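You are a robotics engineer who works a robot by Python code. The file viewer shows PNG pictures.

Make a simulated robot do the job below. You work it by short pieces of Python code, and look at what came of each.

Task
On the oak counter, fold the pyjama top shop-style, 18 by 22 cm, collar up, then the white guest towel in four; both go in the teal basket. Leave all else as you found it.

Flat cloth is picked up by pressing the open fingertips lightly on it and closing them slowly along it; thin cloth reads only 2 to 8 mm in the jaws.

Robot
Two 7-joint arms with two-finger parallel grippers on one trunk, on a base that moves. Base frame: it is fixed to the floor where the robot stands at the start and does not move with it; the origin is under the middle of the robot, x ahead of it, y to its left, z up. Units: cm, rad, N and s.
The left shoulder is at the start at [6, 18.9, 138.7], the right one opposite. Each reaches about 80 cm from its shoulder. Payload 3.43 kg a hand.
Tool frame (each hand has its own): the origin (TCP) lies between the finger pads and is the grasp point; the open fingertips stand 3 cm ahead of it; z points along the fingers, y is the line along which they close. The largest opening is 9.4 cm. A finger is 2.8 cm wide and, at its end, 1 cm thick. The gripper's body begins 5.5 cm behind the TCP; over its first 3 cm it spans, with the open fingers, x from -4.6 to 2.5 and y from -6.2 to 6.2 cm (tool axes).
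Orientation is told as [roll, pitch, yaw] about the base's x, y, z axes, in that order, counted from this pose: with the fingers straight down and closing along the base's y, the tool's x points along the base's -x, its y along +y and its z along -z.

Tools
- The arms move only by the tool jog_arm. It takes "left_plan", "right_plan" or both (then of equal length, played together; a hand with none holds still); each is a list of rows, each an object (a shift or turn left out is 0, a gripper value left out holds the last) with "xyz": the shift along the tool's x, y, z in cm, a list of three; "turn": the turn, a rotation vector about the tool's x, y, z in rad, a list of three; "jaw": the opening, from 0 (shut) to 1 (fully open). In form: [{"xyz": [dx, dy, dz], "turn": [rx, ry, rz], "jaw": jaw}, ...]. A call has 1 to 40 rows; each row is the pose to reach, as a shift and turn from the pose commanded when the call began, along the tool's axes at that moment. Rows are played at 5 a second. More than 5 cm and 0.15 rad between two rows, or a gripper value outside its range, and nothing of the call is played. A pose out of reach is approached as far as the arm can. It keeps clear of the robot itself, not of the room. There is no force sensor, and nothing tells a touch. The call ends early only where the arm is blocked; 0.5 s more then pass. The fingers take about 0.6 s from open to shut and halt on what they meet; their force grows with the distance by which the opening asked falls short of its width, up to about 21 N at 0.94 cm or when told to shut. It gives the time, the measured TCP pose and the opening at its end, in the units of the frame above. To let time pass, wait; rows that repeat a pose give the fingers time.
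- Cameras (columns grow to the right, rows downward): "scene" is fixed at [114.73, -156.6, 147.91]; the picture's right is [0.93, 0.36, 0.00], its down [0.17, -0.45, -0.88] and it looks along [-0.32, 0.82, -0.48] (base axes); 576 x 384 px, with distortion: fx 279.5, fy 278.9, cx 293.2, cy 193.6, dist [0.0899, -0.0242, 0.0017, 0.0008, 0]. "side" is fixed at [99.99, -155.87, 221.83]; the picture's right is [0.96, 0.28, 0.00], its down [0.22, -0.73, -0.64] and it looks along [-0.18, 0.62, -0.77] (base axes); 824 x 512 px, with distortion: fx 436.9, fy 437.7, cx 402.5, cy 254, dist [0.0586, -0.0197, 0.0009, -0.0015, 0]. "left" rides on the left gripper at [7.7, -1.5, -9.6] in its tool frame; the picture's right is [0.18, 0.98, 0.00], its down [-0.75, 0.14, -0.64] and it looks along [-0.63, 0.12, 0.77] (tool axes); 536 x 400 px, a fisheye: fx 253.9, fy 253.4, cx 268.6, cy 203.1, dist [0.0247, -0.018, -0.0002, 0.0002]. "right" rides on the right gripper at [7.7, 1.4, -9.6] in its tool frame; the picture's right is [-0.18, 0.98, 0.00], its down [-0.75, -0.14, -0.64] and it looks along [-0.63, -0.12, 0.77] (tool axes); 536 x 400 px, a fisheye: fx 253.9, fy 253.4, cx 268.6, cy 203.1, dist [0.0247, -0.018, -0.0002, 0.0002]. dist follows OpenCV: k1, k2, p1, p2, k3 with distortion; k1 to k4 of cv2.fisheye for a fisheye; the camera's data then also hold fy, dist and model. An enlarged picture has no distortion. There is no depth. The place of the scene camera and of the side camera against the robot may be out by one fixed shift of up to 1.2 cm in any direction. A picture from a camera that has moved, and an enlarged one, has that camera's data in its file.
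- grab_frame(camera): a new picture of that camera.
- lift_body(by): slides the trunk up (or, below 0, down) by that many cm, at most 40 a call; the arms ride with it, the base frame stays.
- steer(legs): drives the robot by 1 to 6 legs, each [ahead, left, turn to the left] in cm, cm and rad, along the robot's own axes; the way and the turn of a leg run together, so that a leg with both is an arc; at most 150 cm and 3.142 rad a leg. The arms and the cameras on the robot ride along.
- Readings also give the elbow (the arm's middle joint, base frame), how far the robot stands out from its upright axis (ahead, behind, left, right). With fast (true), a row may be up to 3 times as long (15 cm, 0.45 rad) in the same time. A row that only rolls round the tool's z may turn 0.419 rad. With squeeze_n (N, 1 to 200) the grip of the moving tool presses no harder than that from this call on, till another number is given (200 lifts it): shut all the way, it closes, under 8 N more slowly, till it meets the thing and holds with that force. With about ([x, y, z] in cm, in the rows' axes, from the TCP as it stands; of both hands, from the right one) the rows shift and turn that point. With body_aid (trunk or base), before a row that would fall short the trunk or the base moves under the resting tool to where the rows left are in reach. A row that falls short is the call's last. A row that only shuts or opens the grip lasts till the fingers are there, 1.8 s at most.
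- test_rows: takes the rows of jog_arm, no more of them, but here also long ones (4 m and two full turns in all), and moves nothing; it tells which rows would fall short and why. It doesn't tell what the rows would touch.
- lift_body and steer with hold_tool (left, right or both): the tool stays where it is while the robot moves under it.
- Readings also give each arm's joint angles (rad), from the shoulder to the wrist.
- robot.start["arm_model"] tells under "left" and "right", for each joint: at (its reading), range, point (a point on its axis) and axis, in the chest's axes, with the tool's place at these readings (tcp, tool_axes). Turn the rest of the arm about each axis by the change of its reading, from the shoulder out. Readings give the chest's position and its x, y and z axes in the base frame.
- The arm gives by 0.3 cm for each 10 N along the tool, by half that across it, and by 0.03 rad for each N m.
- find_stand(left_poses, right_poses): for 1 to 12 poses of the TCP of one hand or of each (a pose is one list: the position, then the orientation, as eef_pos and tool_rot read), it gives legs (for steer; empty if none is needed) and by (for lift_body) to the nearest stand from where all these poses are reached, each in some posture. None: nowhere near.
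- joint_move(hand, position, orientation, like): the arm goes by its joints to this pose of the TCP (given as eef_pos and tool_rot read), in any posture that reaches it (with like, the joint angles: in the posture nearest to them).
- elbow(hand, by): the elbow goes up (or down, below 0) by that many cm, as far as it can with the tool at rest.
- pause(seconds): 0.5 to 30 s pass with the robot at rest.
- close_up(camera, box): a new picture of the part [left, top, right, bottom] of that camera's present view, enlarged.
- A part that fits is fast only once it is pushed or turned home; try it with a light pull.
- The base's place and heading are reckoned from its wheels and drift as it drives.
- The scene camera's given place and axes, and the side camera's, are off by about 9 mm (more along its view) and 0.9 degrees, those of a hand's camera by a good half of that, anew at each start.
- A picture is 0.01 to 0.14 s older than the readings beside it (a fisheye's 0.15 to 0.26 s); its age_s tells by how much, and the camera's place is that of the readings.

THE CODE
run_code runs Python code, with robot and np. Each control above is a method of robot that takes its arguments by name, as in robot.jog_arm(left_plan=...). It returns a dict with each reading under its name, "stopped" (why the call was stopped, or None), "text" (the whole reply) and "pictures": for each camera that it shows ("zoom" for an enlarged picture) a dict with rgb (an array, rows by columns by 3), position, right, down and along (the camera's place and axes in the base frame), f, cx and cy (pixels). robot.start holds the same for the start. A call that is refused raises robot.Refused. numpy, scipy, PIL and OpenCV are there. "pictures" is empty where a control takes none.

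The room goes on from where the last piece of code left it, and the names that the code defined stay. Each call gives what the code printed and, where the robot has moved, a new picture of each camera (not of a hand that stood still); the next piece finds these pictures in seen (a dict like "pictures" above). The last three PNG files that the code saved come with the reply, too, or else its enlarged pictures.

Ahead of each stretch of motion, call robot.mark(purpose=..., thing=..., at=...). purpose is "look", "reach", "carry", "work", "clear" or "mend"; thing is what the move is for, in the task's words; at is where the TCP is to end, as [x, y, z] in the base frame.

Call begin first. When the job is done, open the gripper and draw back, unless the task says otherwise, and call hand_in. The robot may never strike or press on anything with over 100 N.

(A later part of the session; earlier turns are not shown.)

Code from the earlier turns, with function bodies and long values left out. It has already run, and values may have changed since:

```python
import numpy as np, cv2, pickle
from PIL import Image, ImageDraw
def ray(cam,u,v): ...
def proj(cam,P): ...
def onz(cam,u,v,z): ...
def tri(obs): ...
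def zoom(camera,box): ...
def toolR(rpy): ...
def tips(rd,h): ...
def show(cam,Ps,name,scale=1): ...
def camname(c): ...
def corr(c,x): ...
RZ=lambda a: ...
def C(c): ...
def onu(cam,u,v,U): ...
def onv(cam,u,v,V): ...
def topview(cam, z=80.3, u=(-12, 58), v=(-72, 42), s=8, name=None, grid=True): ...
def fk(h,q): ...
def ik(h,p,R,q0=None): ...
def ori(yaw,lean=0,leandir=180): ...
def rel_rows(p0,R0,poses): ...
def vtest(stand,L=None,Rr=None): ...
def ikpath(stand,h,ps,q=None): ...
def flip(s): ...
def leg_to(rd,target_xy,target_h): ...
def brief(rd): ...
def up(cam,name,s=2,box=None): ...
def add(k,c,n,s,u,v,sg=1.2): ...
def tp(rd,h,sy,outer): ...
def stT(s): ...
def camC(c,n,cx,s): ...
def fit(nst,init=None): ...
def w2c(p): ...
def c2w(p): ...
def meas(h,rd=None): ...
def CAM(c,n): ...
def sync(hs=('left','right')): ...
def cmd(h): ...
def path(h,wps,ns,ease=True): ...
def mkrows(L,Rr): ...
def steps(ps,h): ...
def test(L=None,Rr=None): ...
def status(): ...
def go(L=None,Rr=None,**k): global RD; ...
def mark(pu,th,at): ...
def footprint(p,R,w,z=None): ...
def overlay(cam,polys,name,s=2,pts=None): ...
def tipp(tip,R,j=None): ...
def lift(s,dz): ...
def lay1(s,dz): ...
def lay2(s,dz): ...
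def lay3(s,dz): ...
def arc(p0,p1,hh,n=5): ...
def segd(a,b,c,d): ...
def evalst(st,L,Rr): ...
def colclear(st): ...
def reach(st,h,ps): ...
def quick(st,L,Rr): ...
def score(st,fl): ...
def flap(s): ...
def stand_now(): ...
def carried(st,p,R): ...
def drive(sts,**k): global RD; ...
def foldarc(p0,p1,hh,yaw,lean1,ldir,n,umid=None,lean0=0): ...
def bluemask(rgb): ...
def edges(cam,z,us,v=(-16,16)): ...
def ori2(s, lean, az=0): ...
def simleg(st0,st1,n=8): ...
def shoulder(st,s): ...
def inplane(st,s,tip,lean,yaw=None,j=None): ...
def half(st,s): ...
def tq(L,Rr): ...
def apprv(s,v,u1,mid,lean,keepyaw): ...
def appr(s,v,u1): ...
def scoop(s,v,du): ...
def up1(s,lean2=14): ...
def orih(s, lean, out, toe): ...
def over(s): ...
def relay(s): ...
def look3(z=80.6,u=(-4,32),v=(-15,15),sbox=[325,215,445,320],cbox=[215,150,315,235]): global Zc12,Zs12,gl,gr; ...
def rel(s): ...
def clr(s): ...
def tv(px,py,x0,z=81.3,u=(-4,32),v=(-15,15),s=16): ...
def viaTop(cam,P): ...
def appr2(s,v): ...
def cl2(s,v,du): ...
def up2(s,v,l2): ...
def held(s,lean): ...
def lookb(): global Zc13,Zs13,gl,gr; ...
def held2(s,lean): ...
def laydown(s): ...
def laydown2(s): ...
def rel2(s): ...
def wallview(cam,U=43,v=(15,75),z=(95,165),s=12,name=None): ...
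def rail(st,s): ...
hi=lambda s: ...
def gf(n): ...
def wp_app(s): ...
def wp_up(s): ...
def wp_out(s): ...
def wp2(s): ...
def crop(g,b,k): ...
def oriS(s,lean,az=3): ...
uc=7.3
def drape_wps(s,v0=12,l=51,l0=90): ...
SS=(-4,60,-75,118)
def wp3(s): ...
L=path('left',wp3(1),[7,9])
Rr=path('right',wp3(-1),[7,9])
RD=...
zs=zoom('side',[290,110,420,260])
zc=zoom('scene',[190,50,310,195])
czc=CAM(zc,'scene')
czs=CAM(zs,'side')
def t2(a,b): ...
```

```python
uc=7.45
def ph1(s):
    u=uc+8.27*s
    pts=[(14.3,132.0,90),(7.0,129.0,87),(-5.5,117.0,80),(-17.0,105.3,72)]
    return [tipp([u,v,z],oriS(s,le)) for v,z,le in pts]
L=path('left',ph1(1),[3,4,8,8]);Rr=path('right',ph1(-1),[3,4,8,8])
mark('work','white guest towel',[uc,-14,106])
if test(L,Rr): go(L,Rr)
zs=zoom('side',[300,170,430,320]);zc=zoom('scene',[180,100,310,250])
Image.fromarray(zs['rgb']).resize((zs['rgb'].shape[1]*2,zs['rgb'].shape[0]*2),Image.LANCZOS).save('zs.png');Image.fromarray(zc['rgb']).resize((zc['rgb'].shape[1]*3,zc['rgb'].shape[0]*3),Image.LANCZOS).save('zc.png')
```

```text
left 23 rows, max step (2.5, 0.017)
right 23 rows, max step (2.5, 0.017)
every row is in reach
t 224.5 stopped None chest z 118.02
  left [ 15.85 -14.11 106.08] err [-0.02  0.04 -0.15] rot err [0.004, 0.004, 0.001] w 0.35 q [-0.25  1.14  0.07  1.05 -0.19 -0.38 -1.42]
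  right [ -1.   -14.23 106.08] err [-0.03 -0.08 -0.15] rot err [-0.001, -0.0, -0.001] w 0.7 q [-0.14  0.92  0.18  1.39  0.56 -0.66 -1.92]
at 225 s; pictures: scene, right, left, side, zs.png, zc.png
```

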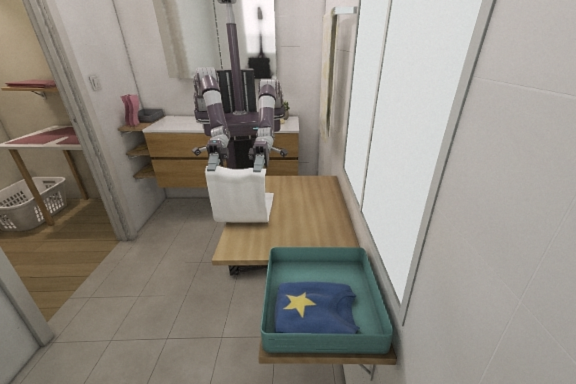

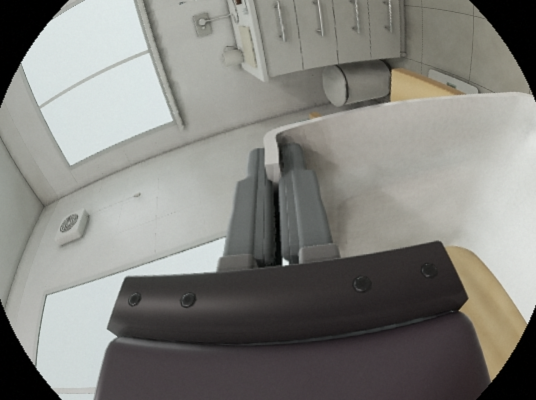

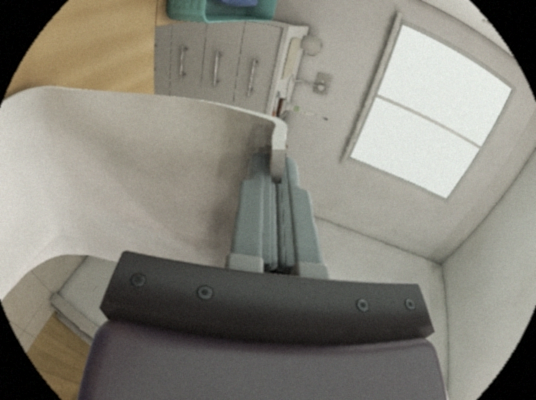

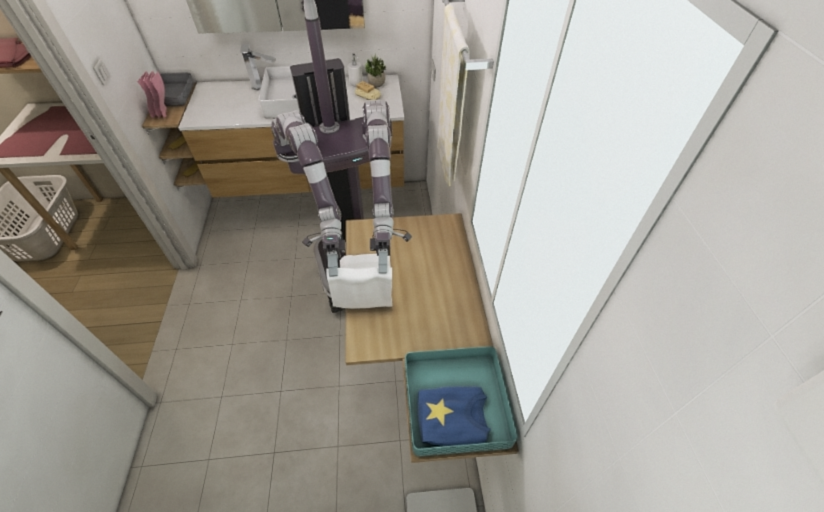

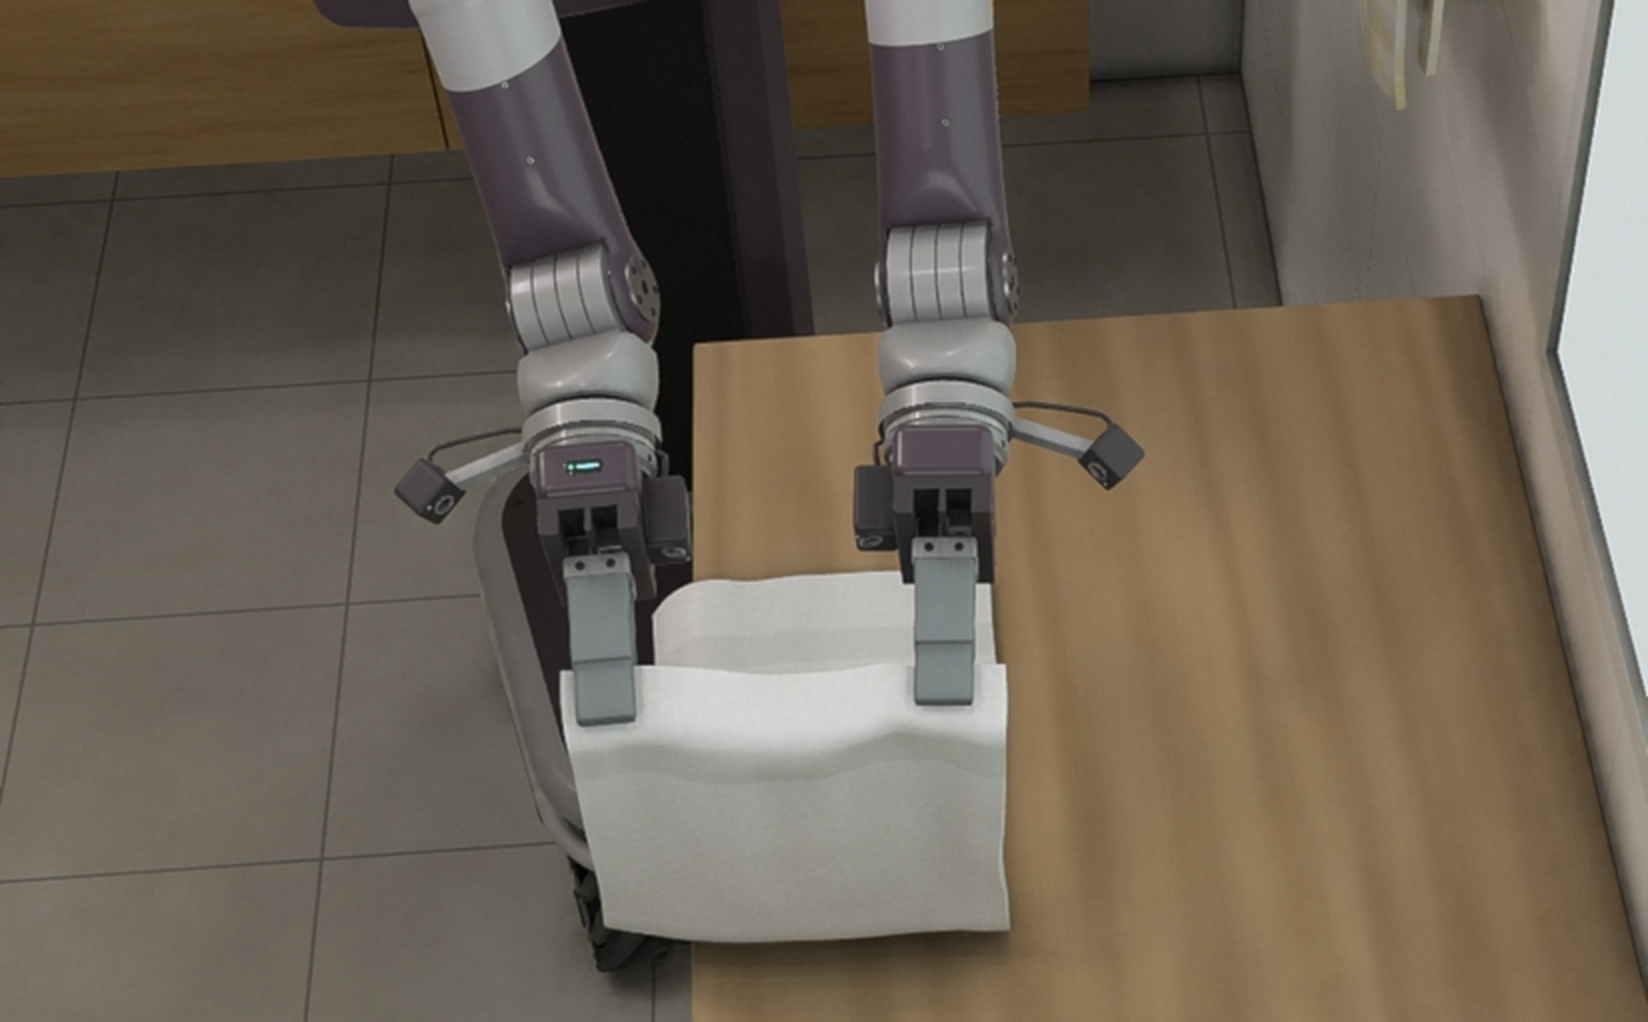

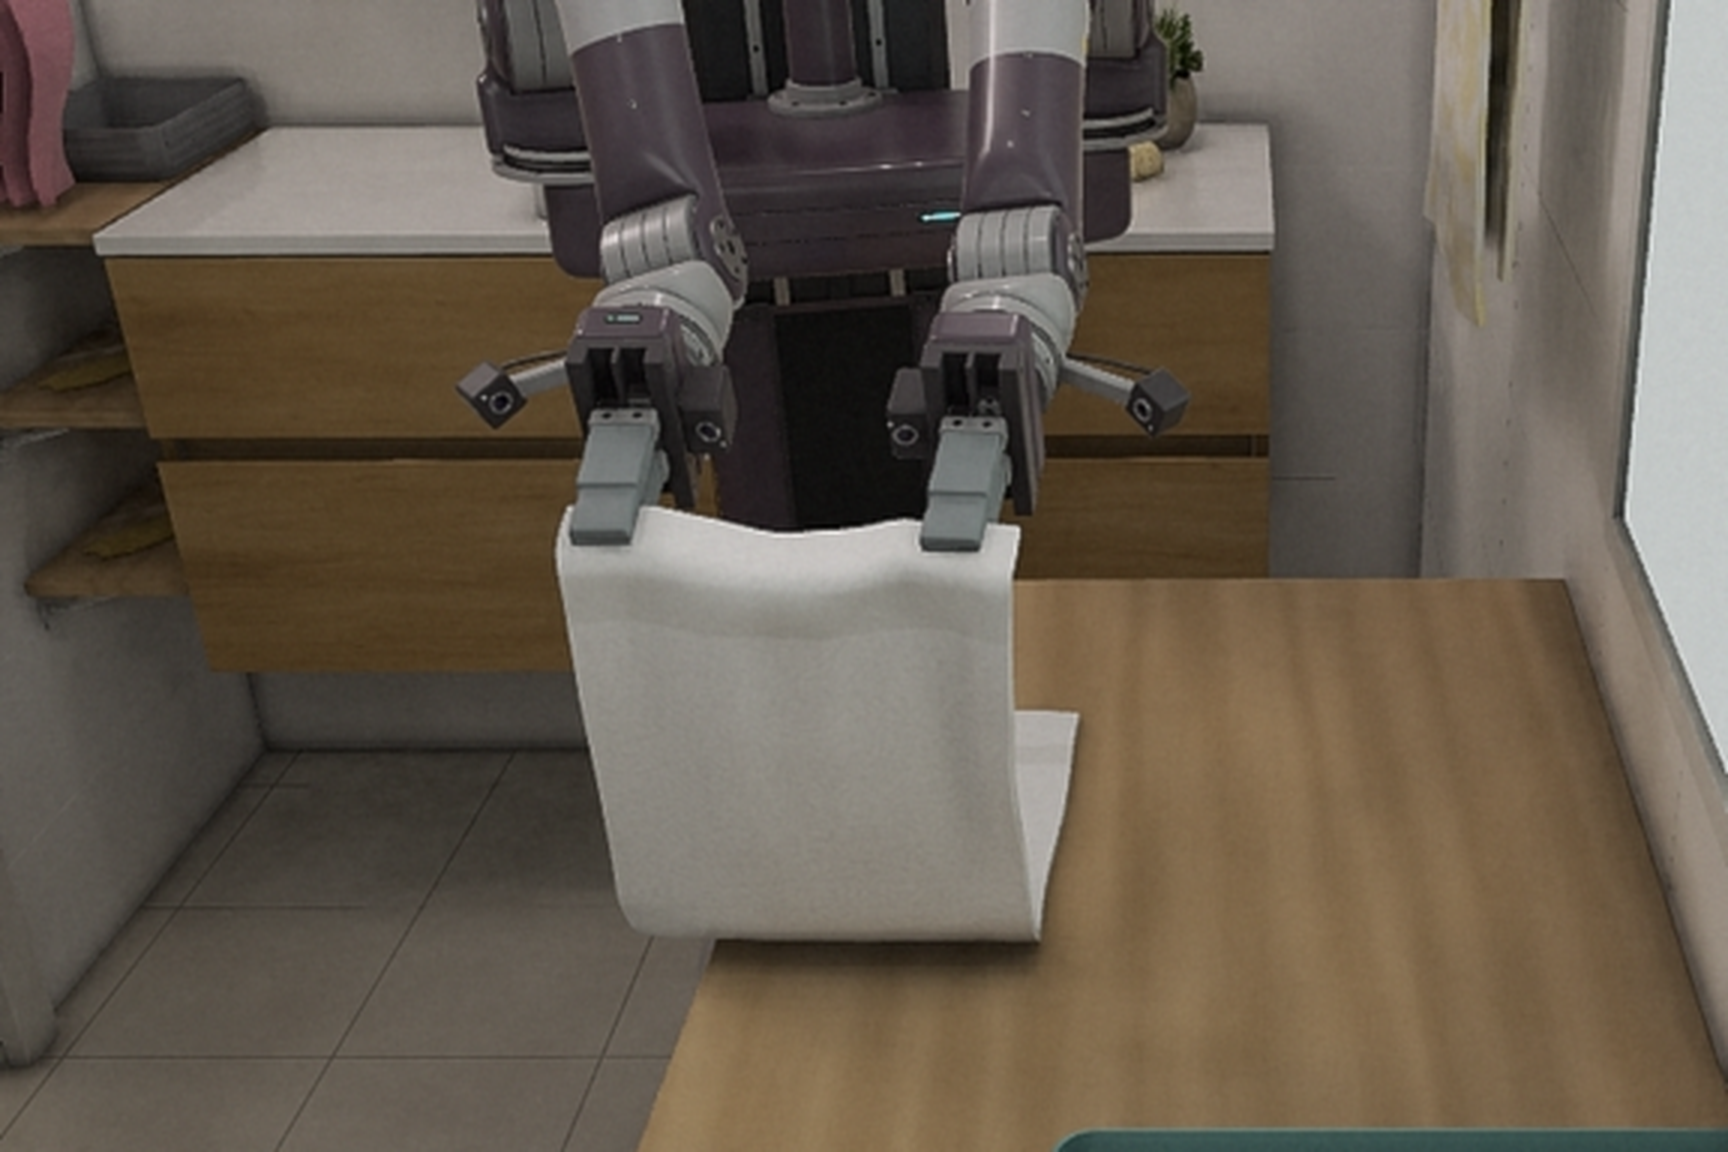

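```python
czc=CAM(zc,'scene');czs=CAM(zs,'side')
for p in [(700,581),(760,579),(830,573),(895,571),(989,584)]: print(p,onz(czs,p[0]/2,p[1]/2,80.55).round(2))
print('wall corner',onz(czc,1079/3,713/3,80.55).round(2),onz(czc,1020/3,710/3,80.55).round(2))
print('side edge',onz(czc,1060/3,830/3,80.5).round(2),onz(czc,1045/3,910/3,80.6).round(2),onz(czs,994/2,650/2,80.5).round(2))
print('overhang corner',[onu(czs,653/2,613/2,u).round(2) for u in(-2.5,-3,-3.3)])
print('held corners',t2((560,671),(570,508)),t2((1005,664),(1019,527)))
print('tips',t2((606,722),(600,543)),t2((944,703),(950,549)))
for h in('left','right'):
    p,R=meas(h);print(h,(p+3*R[:,2]).round(2))
```

```text
(700, 581) [ 0.41 13.59 80.55]
(760, 579) [ 4.11 13.42 80.55]
(830, 573) [ 8.43 13.52 80.55]
(895, 571) [12.44 13.33 80.55]
(989, 584) [18.17 11.76 80.55]
wall corner [18.26 13.06 80.55] [14.4  13.5  80.55]
side edge [18.03 -1.39 80.5 ] [ 17.8  -10.05  80.6 ] [18.15  6.57 80.5 ]
overhang corner [array([-2.5 , 11.58, 80.19]), array([-3.  , 14.95, 76.17]), array([-3.3 , 16.97, 73.76])]
held corners (array([ -3.78, -13.49, 106.17]), [0.02, 0.02]) (array([ 18.05, -14.53, 105.56]), [0.04, 0.04])
tips (array([ -1.58, -16.5 , 105.66]), [0.03, 0.03]) (array([ 14.92, -16.49, 105.28]), [0.03, 0.03])
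left [ 15.69 -16.96 105.14]
right [ -0.85 -17.08 105.16]
at 225 s; pictures: none, as the robot has not moved
```

```python
def ph2(s):
    u=uc+8.27*s+0.1
    ve=10.55 if s>0 else 10.0
    ze=82.15 if s>0 else 81.95
    pts=[(-3.6,93.6,64),(ve-3.3,ze+2.5,57),(ve,ze,55)]
    return [tipp([u,v,z],oriS(s,le)) for v,z,le in pts]
L=path('left',ph2(1),[8,6,3]);Rr=path('right',ph2(-1),[8,6,3])
mark('work','white guest towel',[uc,12.8,83.7])
if test(L,Rr): go(L,Rr)
def shots(sb=[300,210,420,330],cb=[190,140,300,240]):
    global zs,zc,czs,czc
    zs=zoom('side',sb);zc=zoom('scene',cb)
    Image.fromarray(zs['rgb']).resize((zs['rgb'].shape[1]*2,zs['rgb'].shape[0]*2),Image.LANCZOS).save('zs.png');Image.fromarray(zc['rgb']).resize((zc['rgb'].shape[1]*3,zc['rgb'].shape[0]*3),Image.LANCZOS).save('zc.png')
    czc=CAM(zc,'scene');czs=CAM(zs,'side')
shots()
```

```text
left 17 rows, max step (2.62, 0.02)
right 17 rows, max step (2.61, 0.02)
every row is in reach
t 228.7 stopped None chest z 118.0
  left [15.98 13.12 83.76] err [ 0.04  0.11 -0.11] rot err [0.005, 0.003, -0.001] w 0.35 q [-0.23  1.02  0.54  1.72 -0.08 -1.09 -1.58]
  right [-0.98 12.34 83.55] err [-0.13 -0.12 -0.12] rot err [-0.002, 0.001, -0.002] w 0.7 q [-0.49  1.05  0.52  1.78  0.63 -1.13 -1.42]
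at 229 s; pictures: scene, right, left, side, zs.png, zc.png
```

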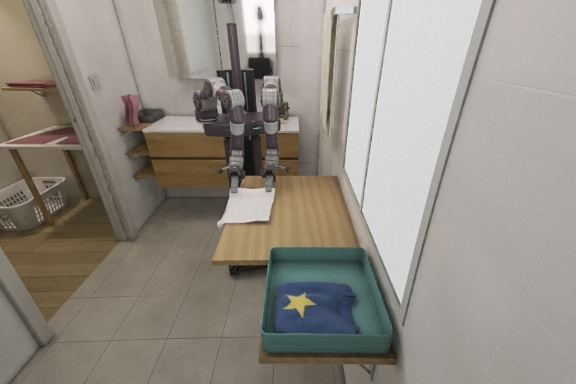

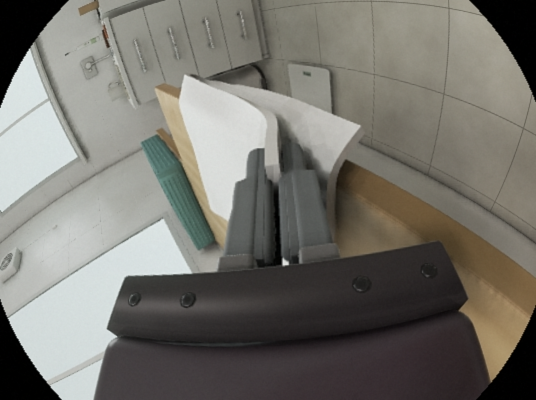

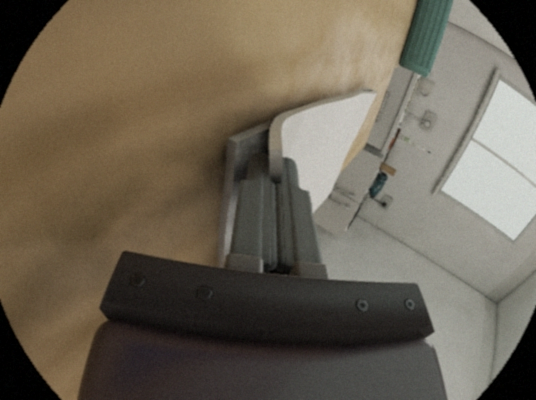

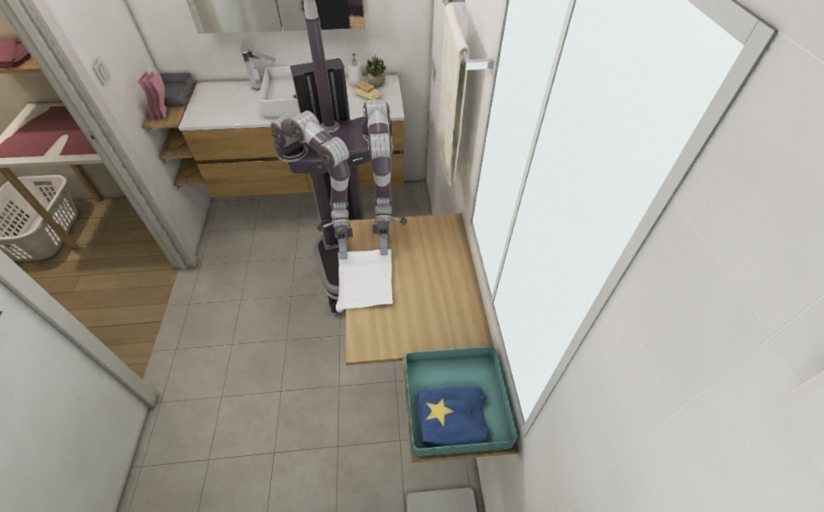

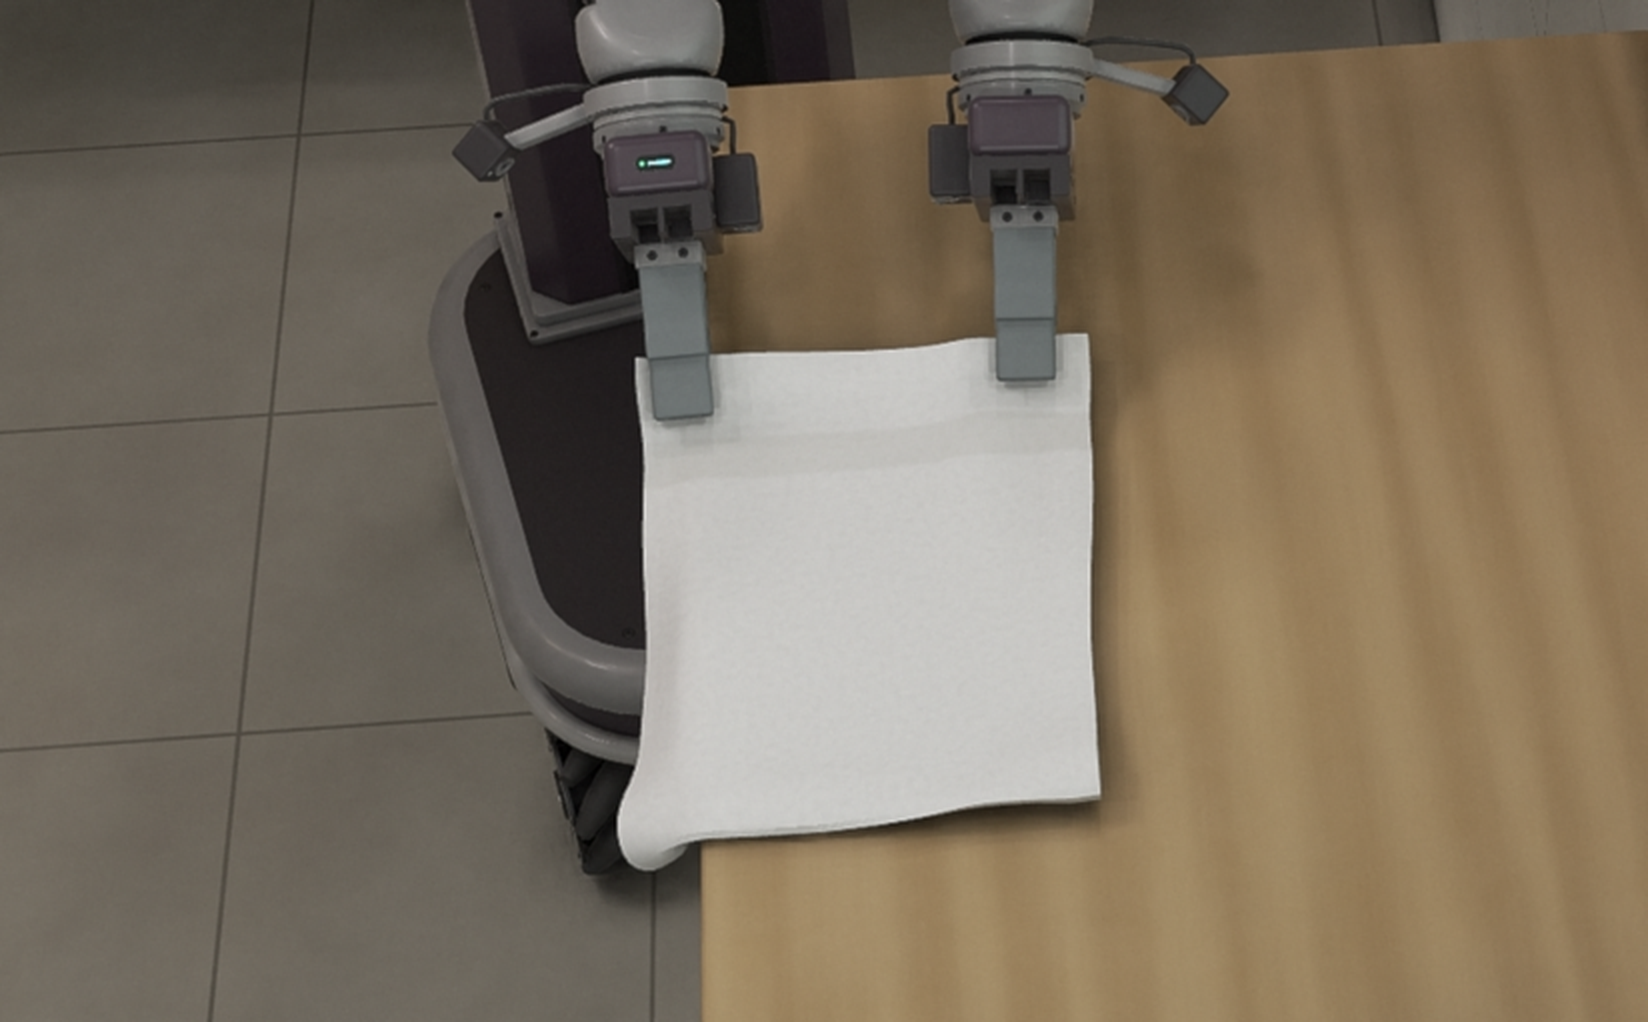

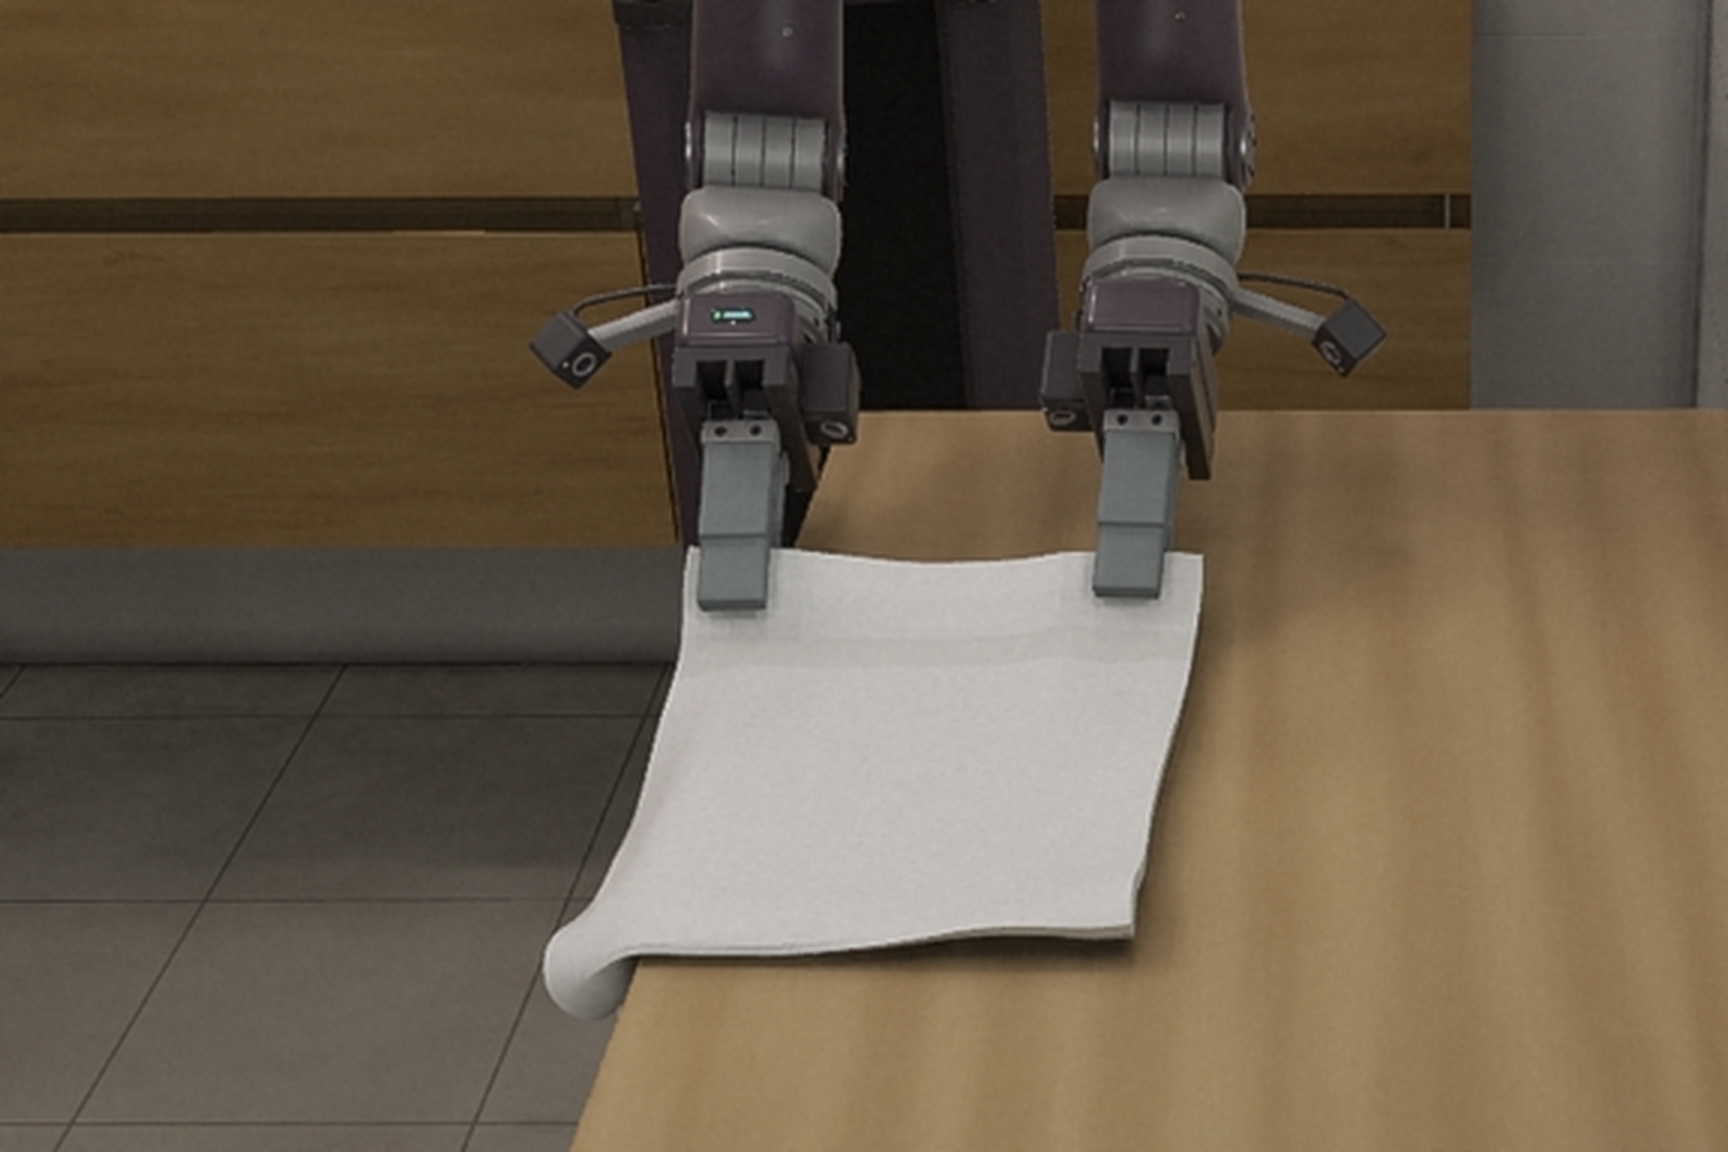

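```python
zl=zoom('left',[190,70,390,270]);zr=zoom('right',[170,60,390,280])
Image.fromarray(np.hstack([zl['rgb'],zr['rgb']])).resize((2144,1072),Image.LANCZOS).save('z2.png')
czl=CAM(zl,'left');czr=CAM(zr,'right')
print('held corners',t2((636,357),(689,547)),t2((1088,334),(1203,555)))
print('crease wall corner',t2((1100,795),(1133,927)))
print('tips',t2((683,418),(732,607)),t2((1026,379),(1127,596)))
print([onz(czs,p[0]/2,p[1]/2,81).round(2) for p in[(710,838),(850,828),(980,805)]])
```

```text
held corners (array([-2.96, 13.03, 83.73]), [0.04, 0.04]) (array([19.05, 12.93, 83.31]), [0.01, 0.01])
crease wall corner (array([ 17.89, -12.77,  81.42]), [0.03, 0.03])
tips (array([-0.78, 10.17, 82.32]), [0.01, 0.01]) (array([15.88, 11.23, 82.23]), [0.02, 0.02])
[array([  0.37, -13.26,  81.  ]), array([  6.62, -13.28,  81.  ]), array([ 12.47, -12.56,  81.  ])]
at 229 s; pictures: none, as the robot has not moved
```

View /workdir/runs/start0/z2.png

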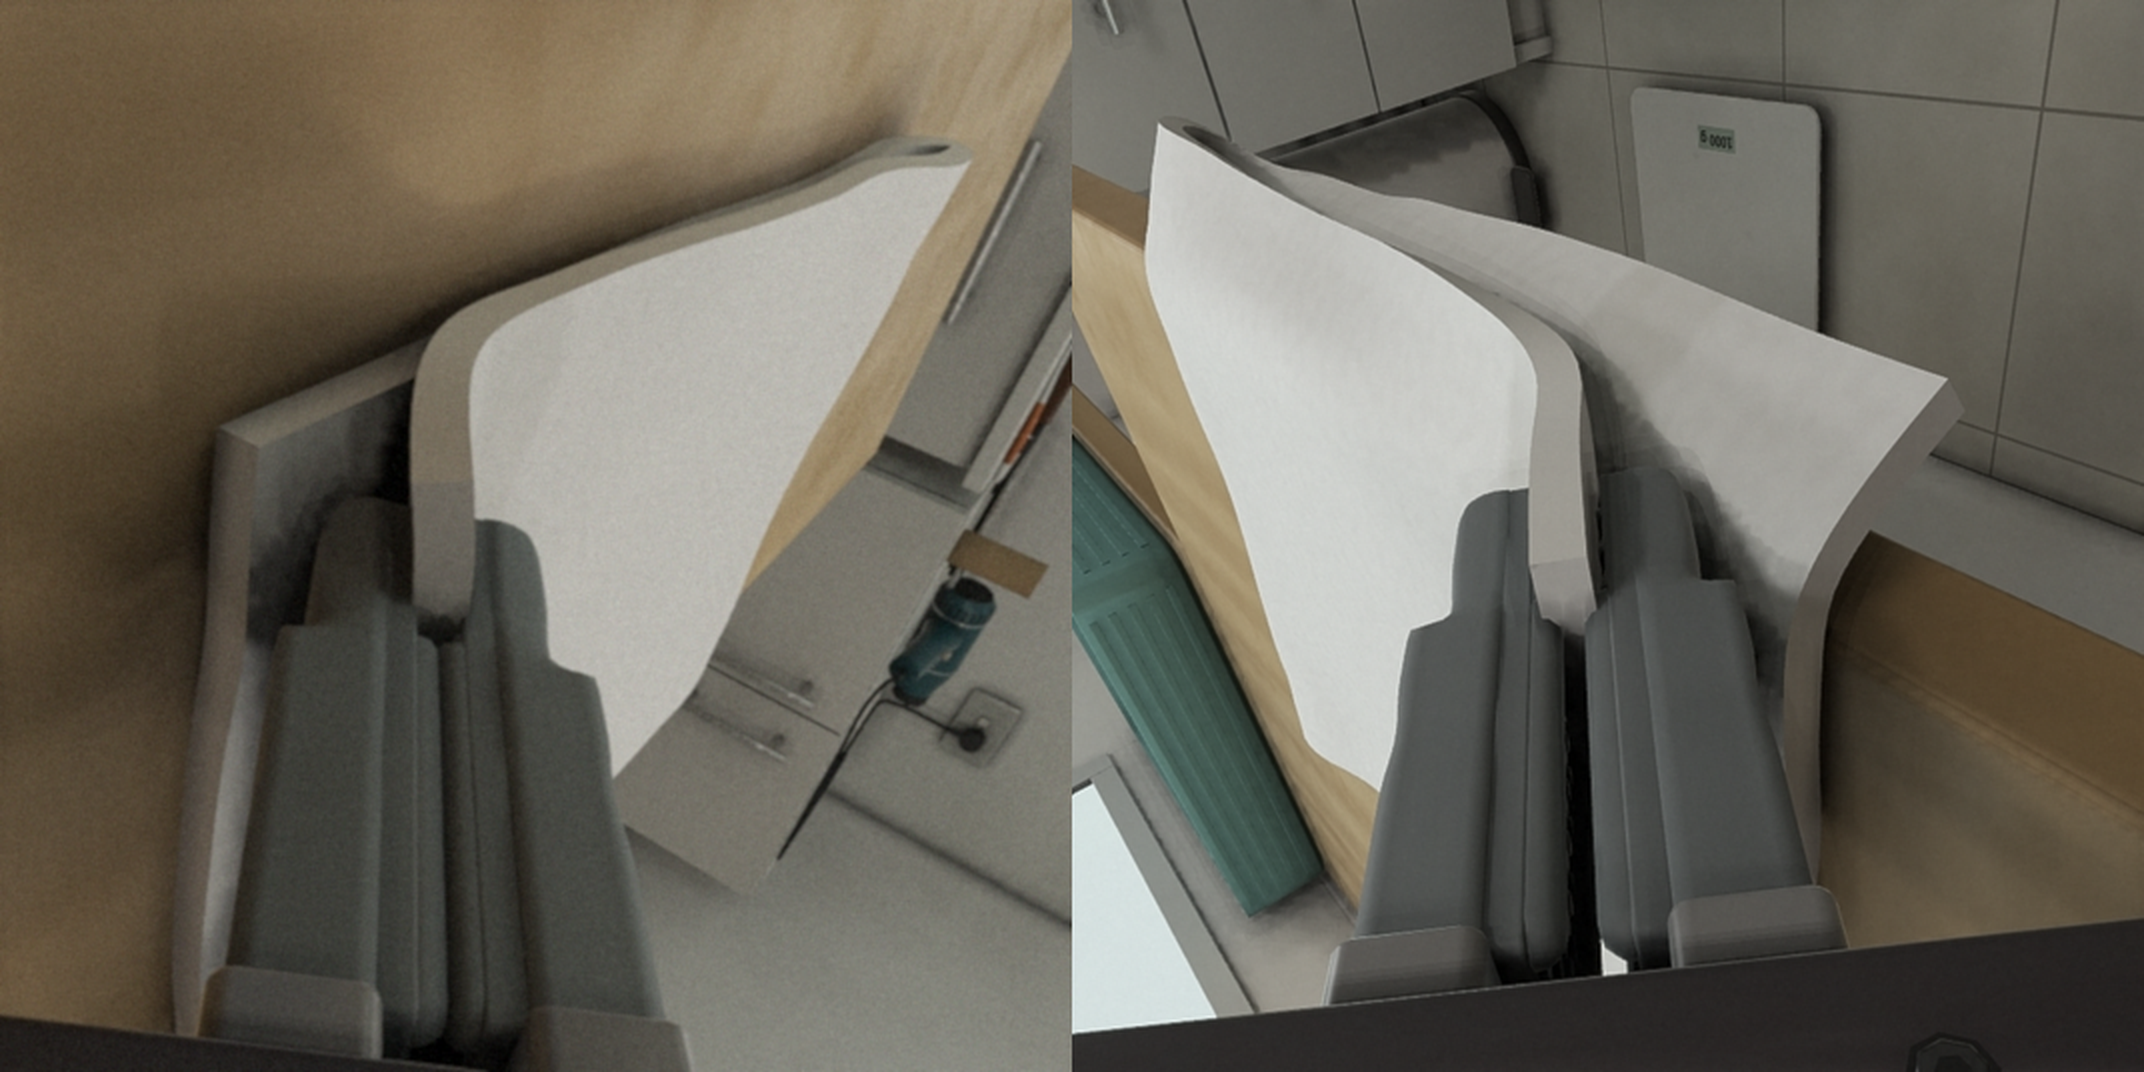

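```python
FS=(-43,0,0,118)
for p in simleg(stand_now(),FS,10): print(np.round(p,1),round(colclear(p),1))
```

```text
[ -4.6  59.8 -74.  118. ] 34.2
[-12.3  56.3 -65.8 118. ] 33.6
[-19.4  51.8 -57.6 118. ] 33.6
[-25.8  46.2 -49.4 118. ] 34.4
[-31.4  39.8 -41.1 118. ] 36.3
[-36.   32.7 -32.9 118. ] 39.4
[-39.5  25.  -24.7 118. ] 43.2
[-41.8  16.9 -16.5 118. ] 47.4
[-43.    8.5  -8.2 118. ] 50.4
[-43.   0.   0. 118.] 52.0
at 229 s; pictures: none, as the robot has not moved
```

```python
VL,VR=10.4,-8.8
def f2_wps(s,st_):
    v=VL if s>0 else VR
    return [tipp([-6,v,93],ori2(s,64,13)),tipp([-4,v,80],ori2(s,70,13)),tipp([0.5,v,79],ori2(s,73,13)),tipp([-0.6,v,80.6],ori2(s,70,13)),
            inplane(st_,s,[3,v,87],50),inplane(st_,s,[9,v,89],25),inplane(st_,s,[14,v,86.5],5),inplane(st_,s,[16.3,v,83],-8)]
for stand in [(-43,0,0,118),(-43,0,0,125),(-41,0,0,118),(-41,0,0,125),(-39,0,0,125),(-41,0,0,131),(-41,0,0,112)]:
    print(stand)
    for h,s in(('left',1),('right',-1)):
        res=ikpath(stand,h,f2_wps(s,stand),np.array([-0.2,0.6,0.5,2.0,0,-1.2,-1.57]))
        print('  ',h,[round(float(o[1]),1) for o in res],'j6',[round(float(o[0][5]),2) for o in res],'j5',[round(float(o[0][4]),2) for o in res],'j4',[round(float(o[0][3]),2) for o in res])
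```

```text
(-43, 0, 0, 118)
   left [0.0, 0.0, 0.0, 0.0, 0.0, 0.0, 0.0, 1.8] j6 [-1.78, -1.89, -1.8, -1.79, -1.15, -0.14, 0.6, 0.93] j5 [0.11, 0.07, -0.01, 0.01, 0.0, 0.01, -0.0, -0.0] j4 [2.2, 1.63, 1.52, 1.64, 2.02, 1.8, 1.28, 1.01]
   right [0.0, 0.0, 0.0, 0.0, 0.0, 0.0, 0.0, 1.9] j6 [-1.75, -1.86, -1.79, -1.78, -1.14, -0.13, 0.61, 0.93] j5 [0.21, 0.18, 0.08, 0.09, -0.0, -0.01, 0.0, 0.0] j4 [2.2, 1.64, 1.53, 1.64, 2.01, 1.8, 1.27, 1.0]
(-43, 0, 0, 125)
   left [0.0, 0.0, 0.0, 0.0, 0.0, 0.0, 0.0, 1.8] j6 [-1.84, -1.83, -1.74, -1.74, -1.22, -0.26, 0.53, 0.93] j5 [0.11, 0.07, -0.01, 0.01, 0.0, 0.01, -0.0, -0.0] j4 [1.95, 1.39, 1.28, 1.4, 1.83, 1.69, 1.18, 0.8]
   right [0.0, 0.0, 0.0, 0.0, 0.0, 0.0, 0.0, 2.0] j6 [-1.81, -1.8, -1.73, -1.73, -1.21, -0.25, 0.54, 0.93] j5 [0.22, 0.18, 0.08, 0.09, -0.0, -0.01, 0.0, 0.0] j4 [1.95, 1.39, 1.28, 1.4, 1.82, 1.68, 1.16, 0.79]
(-41, 0, 0, 118)
   left [0.0, 0.0, 0.0, 0.0, 0.0, 0.0, 0.0, 0.9] j6 [-1.84, -1.93, -1.85, -1.84, -1.21, -0.19, 0.53, 0.93] j5 [0.18, 0.13, 0.02, 0.04, 0.0, 0.01, -0.0, -0.0] j4 [2.2, 1.62, 1.52, 1.63, 2.05, 1.87, 1.38, 1.08]
   right [0.0, 0.0, 0.0, 0.0, 0.0, 0.0, 0.0, 1.0] j6 [-1.8, -1.9, -1.84, -1.82, -1.2, -0.19, 0.54, 0.93] j5 [0.3, 0.26, 0.12, 0.14, -0.0, -0.01, 0.0, 0.0] j4 [2.2, 1.62, 1.52, 1.63, 2.05, 1.86, 1.37, 1.07]
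(-41, 0, 0, 125)
   left [0.0, 0.0, 0.0, 0.0, 0.0, 0.0, 0.0, 0.8] j6 [-1.89, -1.87, -1.79, -1.79, -1.28, -0.32, 0.45, 0.93] j5 [0.18, 0.13, 0.02, 0.04, 0.0, 0.0, -0.0, -0.0] j4 [1.94, 1.38, 1.28, 1.4, 1.85, 1.75, 1.27, 0.87]
   right [0.0, 0.0, 0.0, 0.0, 0.0, 0.0, 0.0, 1.0] j6 [-1.84, -1.84, -1.77, -1.77, -1.27, -0.31, 0.46, 0.93] j5 [0.3, 0.25, 0.12, 0.14, -0.0, -0.01, 0.0, 0.0] j4 [1.94, 1.38, 1.28, 1.4, 1.85, 1.74, 1.26, 0.86]
(-39, 0, 0, 125)
   left [0.0, 0.0, 0.0, 0.0, 0.0, 0.0, 0.0, 0.0] j6 [-1.92, -1.9, -1.83, -1.84, -1.34, -0.38, 0.38, 0.92] j5 [0.29, 0.21, 0.06, 0.09, 0.0, 0.0, -0.0, -0.0] j4 [1.93, 1.37, 1.27, 1.39, 1.87, 1.81, 1.36, 0.85]
   right [0.0, 0.0, 0.0, 0.0, 0.0, 0.0, 0.0, 0.0] j6 [-1.86, -1.86, -1.81, -1.81, -1.33, -0.37, 0.39, 0.93] j5 [0.42, 0.35, 0.17, 0.2, -0.0, -0.01, 0.0, 0.0] j4 [1.93, 1.37, 1.27, 1.39, 1.87, 1.8, 1.35, 0.88]
(-41, 0, 0, 131)
   left [0.0, 0.0, 0.0, 0.0, 0.0, 0.0, 0.0, 1.4] j6 [-1.88, -1.79, -1.7, -1.72, -1.3, -0.38, 0.42, 0.93] j5 [0.18, 0.13, 0.02, 0.04, 0.0, 0.0, -0.0, -0.0] j4 [1.75, 1.19, 1.08, 1.2, 1.68, 1.64, 1.15, 0.65]
   right [0.0, 0.0, 0.0, 0.0, 0.0, 0.0, 0.0, 1.6] j6 [-1.84, -1.76, -1.69, -1.7, -1.29, -0.37, 0.43, 0.93] j5 [0.3, 0.25, 0.12, 0.14, -0.0, -0.0, 0.0, 0.0] j4 [1.75, 1.19, 1.07, 1.2, 1.68, 1.63, 1.14, 0.64]
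(-41, 0, 0, 112)
   left [0.0, 0.0, 0.0, 0.0, 0.0, 0.0, 0.0, 1.4] j6 [-1.74, -1.96, -1.88, -1.86, -1.1, -0.06, 0.63, 0.93] j5 [0.18, 0.13, 0.02, 0.04, 0.0, 0.02, -0.0, -0.0] j4 [2.45, 1.85, 1.74, 1.85, 2.22, 1.95, 1.44, 1.22]
   right [0.0, 0.0, 0.0, 0.0, 0.0, 0.0, 0.0, 1.6] j6 [-1.69, -1.93, -1.86, -1.84, -1.09, -0.05, 0.64, 0.93] j5 [0.29, 0.26, 0.12, 0.14, -0.0, -0.04, 0.0, 0.0] j4 [2.44, 1.85, 1.74, 1.86, 2.21, 1.94, 1.43, 1.22]
at 229 s; pictures: none, as the robot has not moved
```

```python
FS=(-40,0.6,0,118)
def rel1(s):
    h='left' if s>0 else 'right'
    p,R=cmd(h);tip=p+3*R[:,2]
    up=np.array([0,-np.cos(np.radians(55)),np.sin(np.radians(55))])
    t1=tip+[-0.6,-0.05,0]
    t2_=t1+up*0.55
    v=VL if s>0 else VR
    pc,Rc,_=tipp([-5.5,v,94],ori2(s,60,13))
    p3,R3=carried(FS,pc,Rc)
    return [tipp(t1,R,0.0),tipp(t2_+[0,0.2,0],R,0.19),tipp(t2_+[0,4.6,0.25],R,0.24),(p3,R3,0.8)]
L=path('left',rel1(1),[2,3,4,7]);Rr=path('right',rel1(-1),[2,3,4,7])
for a,b in zip(L,Rr): print((a[0]+3*a[1][:,2]).round(2),(b[0]+3*b[1][:,2]).round(2),round(a[2],2))
test(L,Rr)
```

```text
[15.48 10.53 82.15] [-1.06  9.98 81.95] 0.0
[15.22 10.5  82.15] [-1.32  9.95 81.95] 0.0
[15.22 10.46 82.25] [-1.32  9.91 82.05] 0.06
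[15.22 10.41 82.44] [-1.32  9.86 82.24] 0.13
[15.22 10.38 82.6 ] [-1.32  9.83 82.4 ] 0.19
[15.22 10.81 82.67] [-1.32 10.29 82.47] 0.2
[15.22 11.88 82.72] [-1.32 11.42 82.52] 0.22
[15.22 13.31 82.77] [-1.32 12.86 82.57] 0.23
[15.22 14.78 82.85] [-1.32 14.23 82.65] 0.24
[15.22 16.51 83.48] [-1.33 15.62 83.28] 0.32
[15.15 18.76 84.88] [-1.61 17.25 84.72] 0.4
[15.05 21.29 86.8 ] [-2.08 18.99 86.67] 0.48
[14.93 23.85 88.94] [-2.63 20.71 88.85] 0.56
[14.82 26.22 91.04] [-3.17 22.27 90.99] 0.64
[14.73 28.14 92.82] [-3.61 23.52 92.8 ] 0.72
[14.68 29.37 94.  ] [-3.85 24.33 94.  ] 0.8
left 16 rows, max step (3.35, 0.018)
right 16 rows, max step (2.83, 0.064)
left hand would fall short: row 14, 15, 16 (row 14: the arm would meet the robot's body; short by 2.6 cm and 0.017 rad; the last pose is in reach with the trunk moved by 15.0 cm; with body_aid the robot looks for a place from which the rows are in reach)
right hand would fall short: row 13, 14, 15, 16 (row 13: the arm would meet the robot's body; short by 1.9 cm and 0.035 rad; the last pose is in reach with the trunk moved by -10.0 cm; with body_aid the robot looks for a place from which the rows are in reach)
at 229 s; pictures: scene, side
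```

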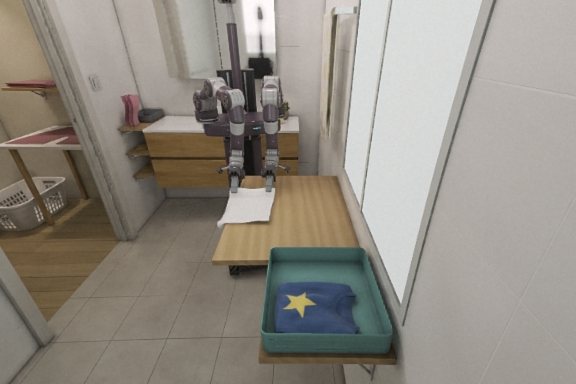

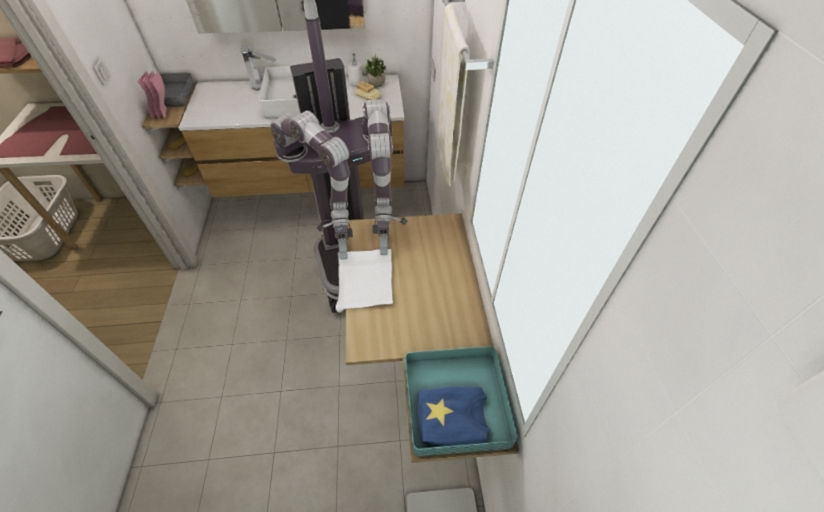

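```python
import re
def vt(stand,L,Rr):
    try: t=vtest(stand,L,Rr)['text']
    except robot.Refused as e: t='REF '+str(e)
    return ' | '.join(x[:125] for x in t.split('\n'))
for stand in [(-40,0.6,0,118),(-42,0.6,0,118),(-43,0.6,0,118),(-45,0.6,0,118),(-40,0.6,0,125),(-42,0.6,0,125)]:
    def w(s):
        v=VL if s>0 else VR
        return [tipp([2,v,88],ori2(s,50,13)),tipp([-3,v,86],ori2(s,58,13)),tipp([-3.5,v,80],ori2(s,66,13)),tipp([0.5,v,79],ori2(s,70,13)),tipp([-0.6,v,80.6],ori2(s,68,13)),
            inplane(stand,s,[3,v,87],50),inplane(stand,s,[9,v,89],25),inplane(stand,s,[14,v,86.5],7),inplane(stand,s,[16.3,v,83],0),inplane(stand,s,[16.3,v,83],-3),inplane(stand,s,[16.3,v,83],-6)]
    print(stand,vt(stand,w(1),w(-1)))
```

```text
(-40, 0.6, 0, 118) left hand would fall short: row 2, 3 (row 2: the arm would meet the robot's body; short by 2.1 cm and 0.052 rad; another post | right hand would fall short: row 2, 3 (row 2: the arm would meet the robot's body; short by 1.7 cm and 0.035 rad; another pos
(-42, 0.6, 0, 118) left hand would fall short: row 2 (row 2: the arm would meet the robot's body; short by 0.4 cm and 0.0 rad; no clear posture 
(-43, 0.6, 0, 118) right hand would fall short: row 11 (row 11: joint 6 at its end (1 is at the shoulder); short by 0.2 cm and 0.052 rad; no cle
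(-45, 0.6, 0, 118) left hand would fall short: row 11 (row 11: joint 6 at its end (1 is at the shoulder); short by 0.3 cm and 0.105 rad; no clea | right hand would fall short: row 10, 11 (row 10: joint 6 at its end (1 is at the shoulder); short by 0.2 cm and 0.052 rad; no
(-40, 0.6, 0, 125) every row is in reach
(-42, 0.6, 0, 125) every row is in reach
at 229 s; pictures: scene, side
```

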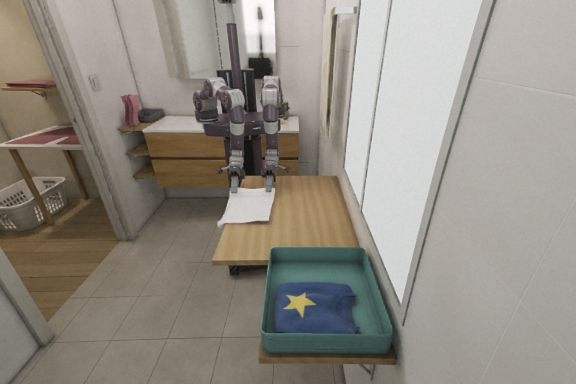

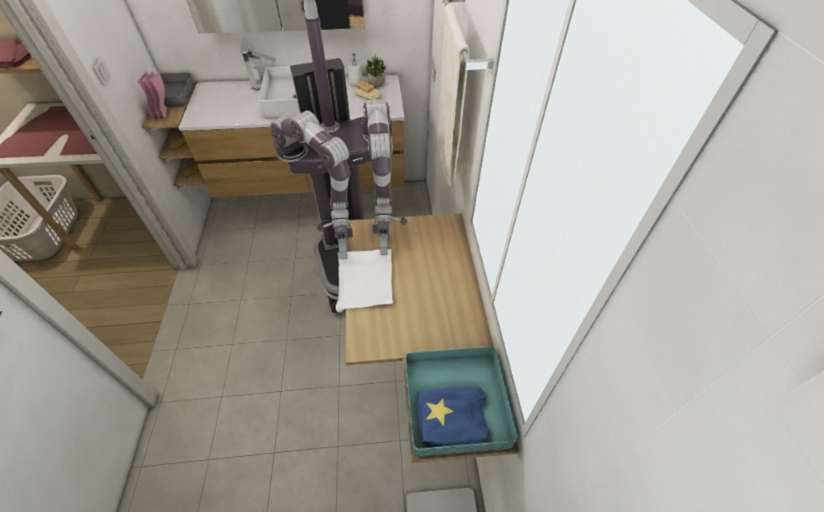

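```python
FS=(-41,0.6,0,125)
def rel1(s):
    h='left' if s>0 else 'right'
    p,R=cmd(h);tip=p+3*R[:,2]
    up=np.array([0,-np.cos(np.radians(55)),np.sin(np.radians(55))])
    t1=tip+[-0.6,-0.05,0]
    t2_=t1+up*0.55
    v=VL if s>0 else VR
    pc,Rc,_=tipp([0,v,93-7],ori2(s,53,13))
    p3,R3=carried(FS,pc,Rc)
    return [tipp(t1,R,0.0),tipp(t2_+[0,0.2,0],R,0.19),tipp(t2_+[0,4.6,0.25],R,0.24),(p3,R3,0.55)]
L=path('left',rel1(1),[2,3,4,5]);Rr=path('right',rel1(-1),[2,3,4,5])
mark('clear','white guest towel',(L[-1][0]+Rr[-1][0])/2)
if test(L,Rr):
    go(L,Rr)
    shots()
```

```text
left 14 rows, max step (2.18, 0.019)
right 14 rows, max step (1.46, 0.088)
every row is in reach
t 232.2 stopped None chest z 118.0
  left [16.27 25.66 87.81] err [-0.02  0.17  0.  ] rot err [0.002, 0.0, 0.002] w 5.21 q [-0.28  0.85  0.7   2.12  0.04 -1.46 -1.54]
  right [-3.36 20.14 87.72] err [-0.09 -0.03 -0.09] rot err [-0.001, 0.002, 0.0] w 5.21 q [-0.31  0.85  0.71  2.11  0.07 -1.44 -1.53]
at 232 s; pictures: scene, right, left, side, zs.png, zc.png
```

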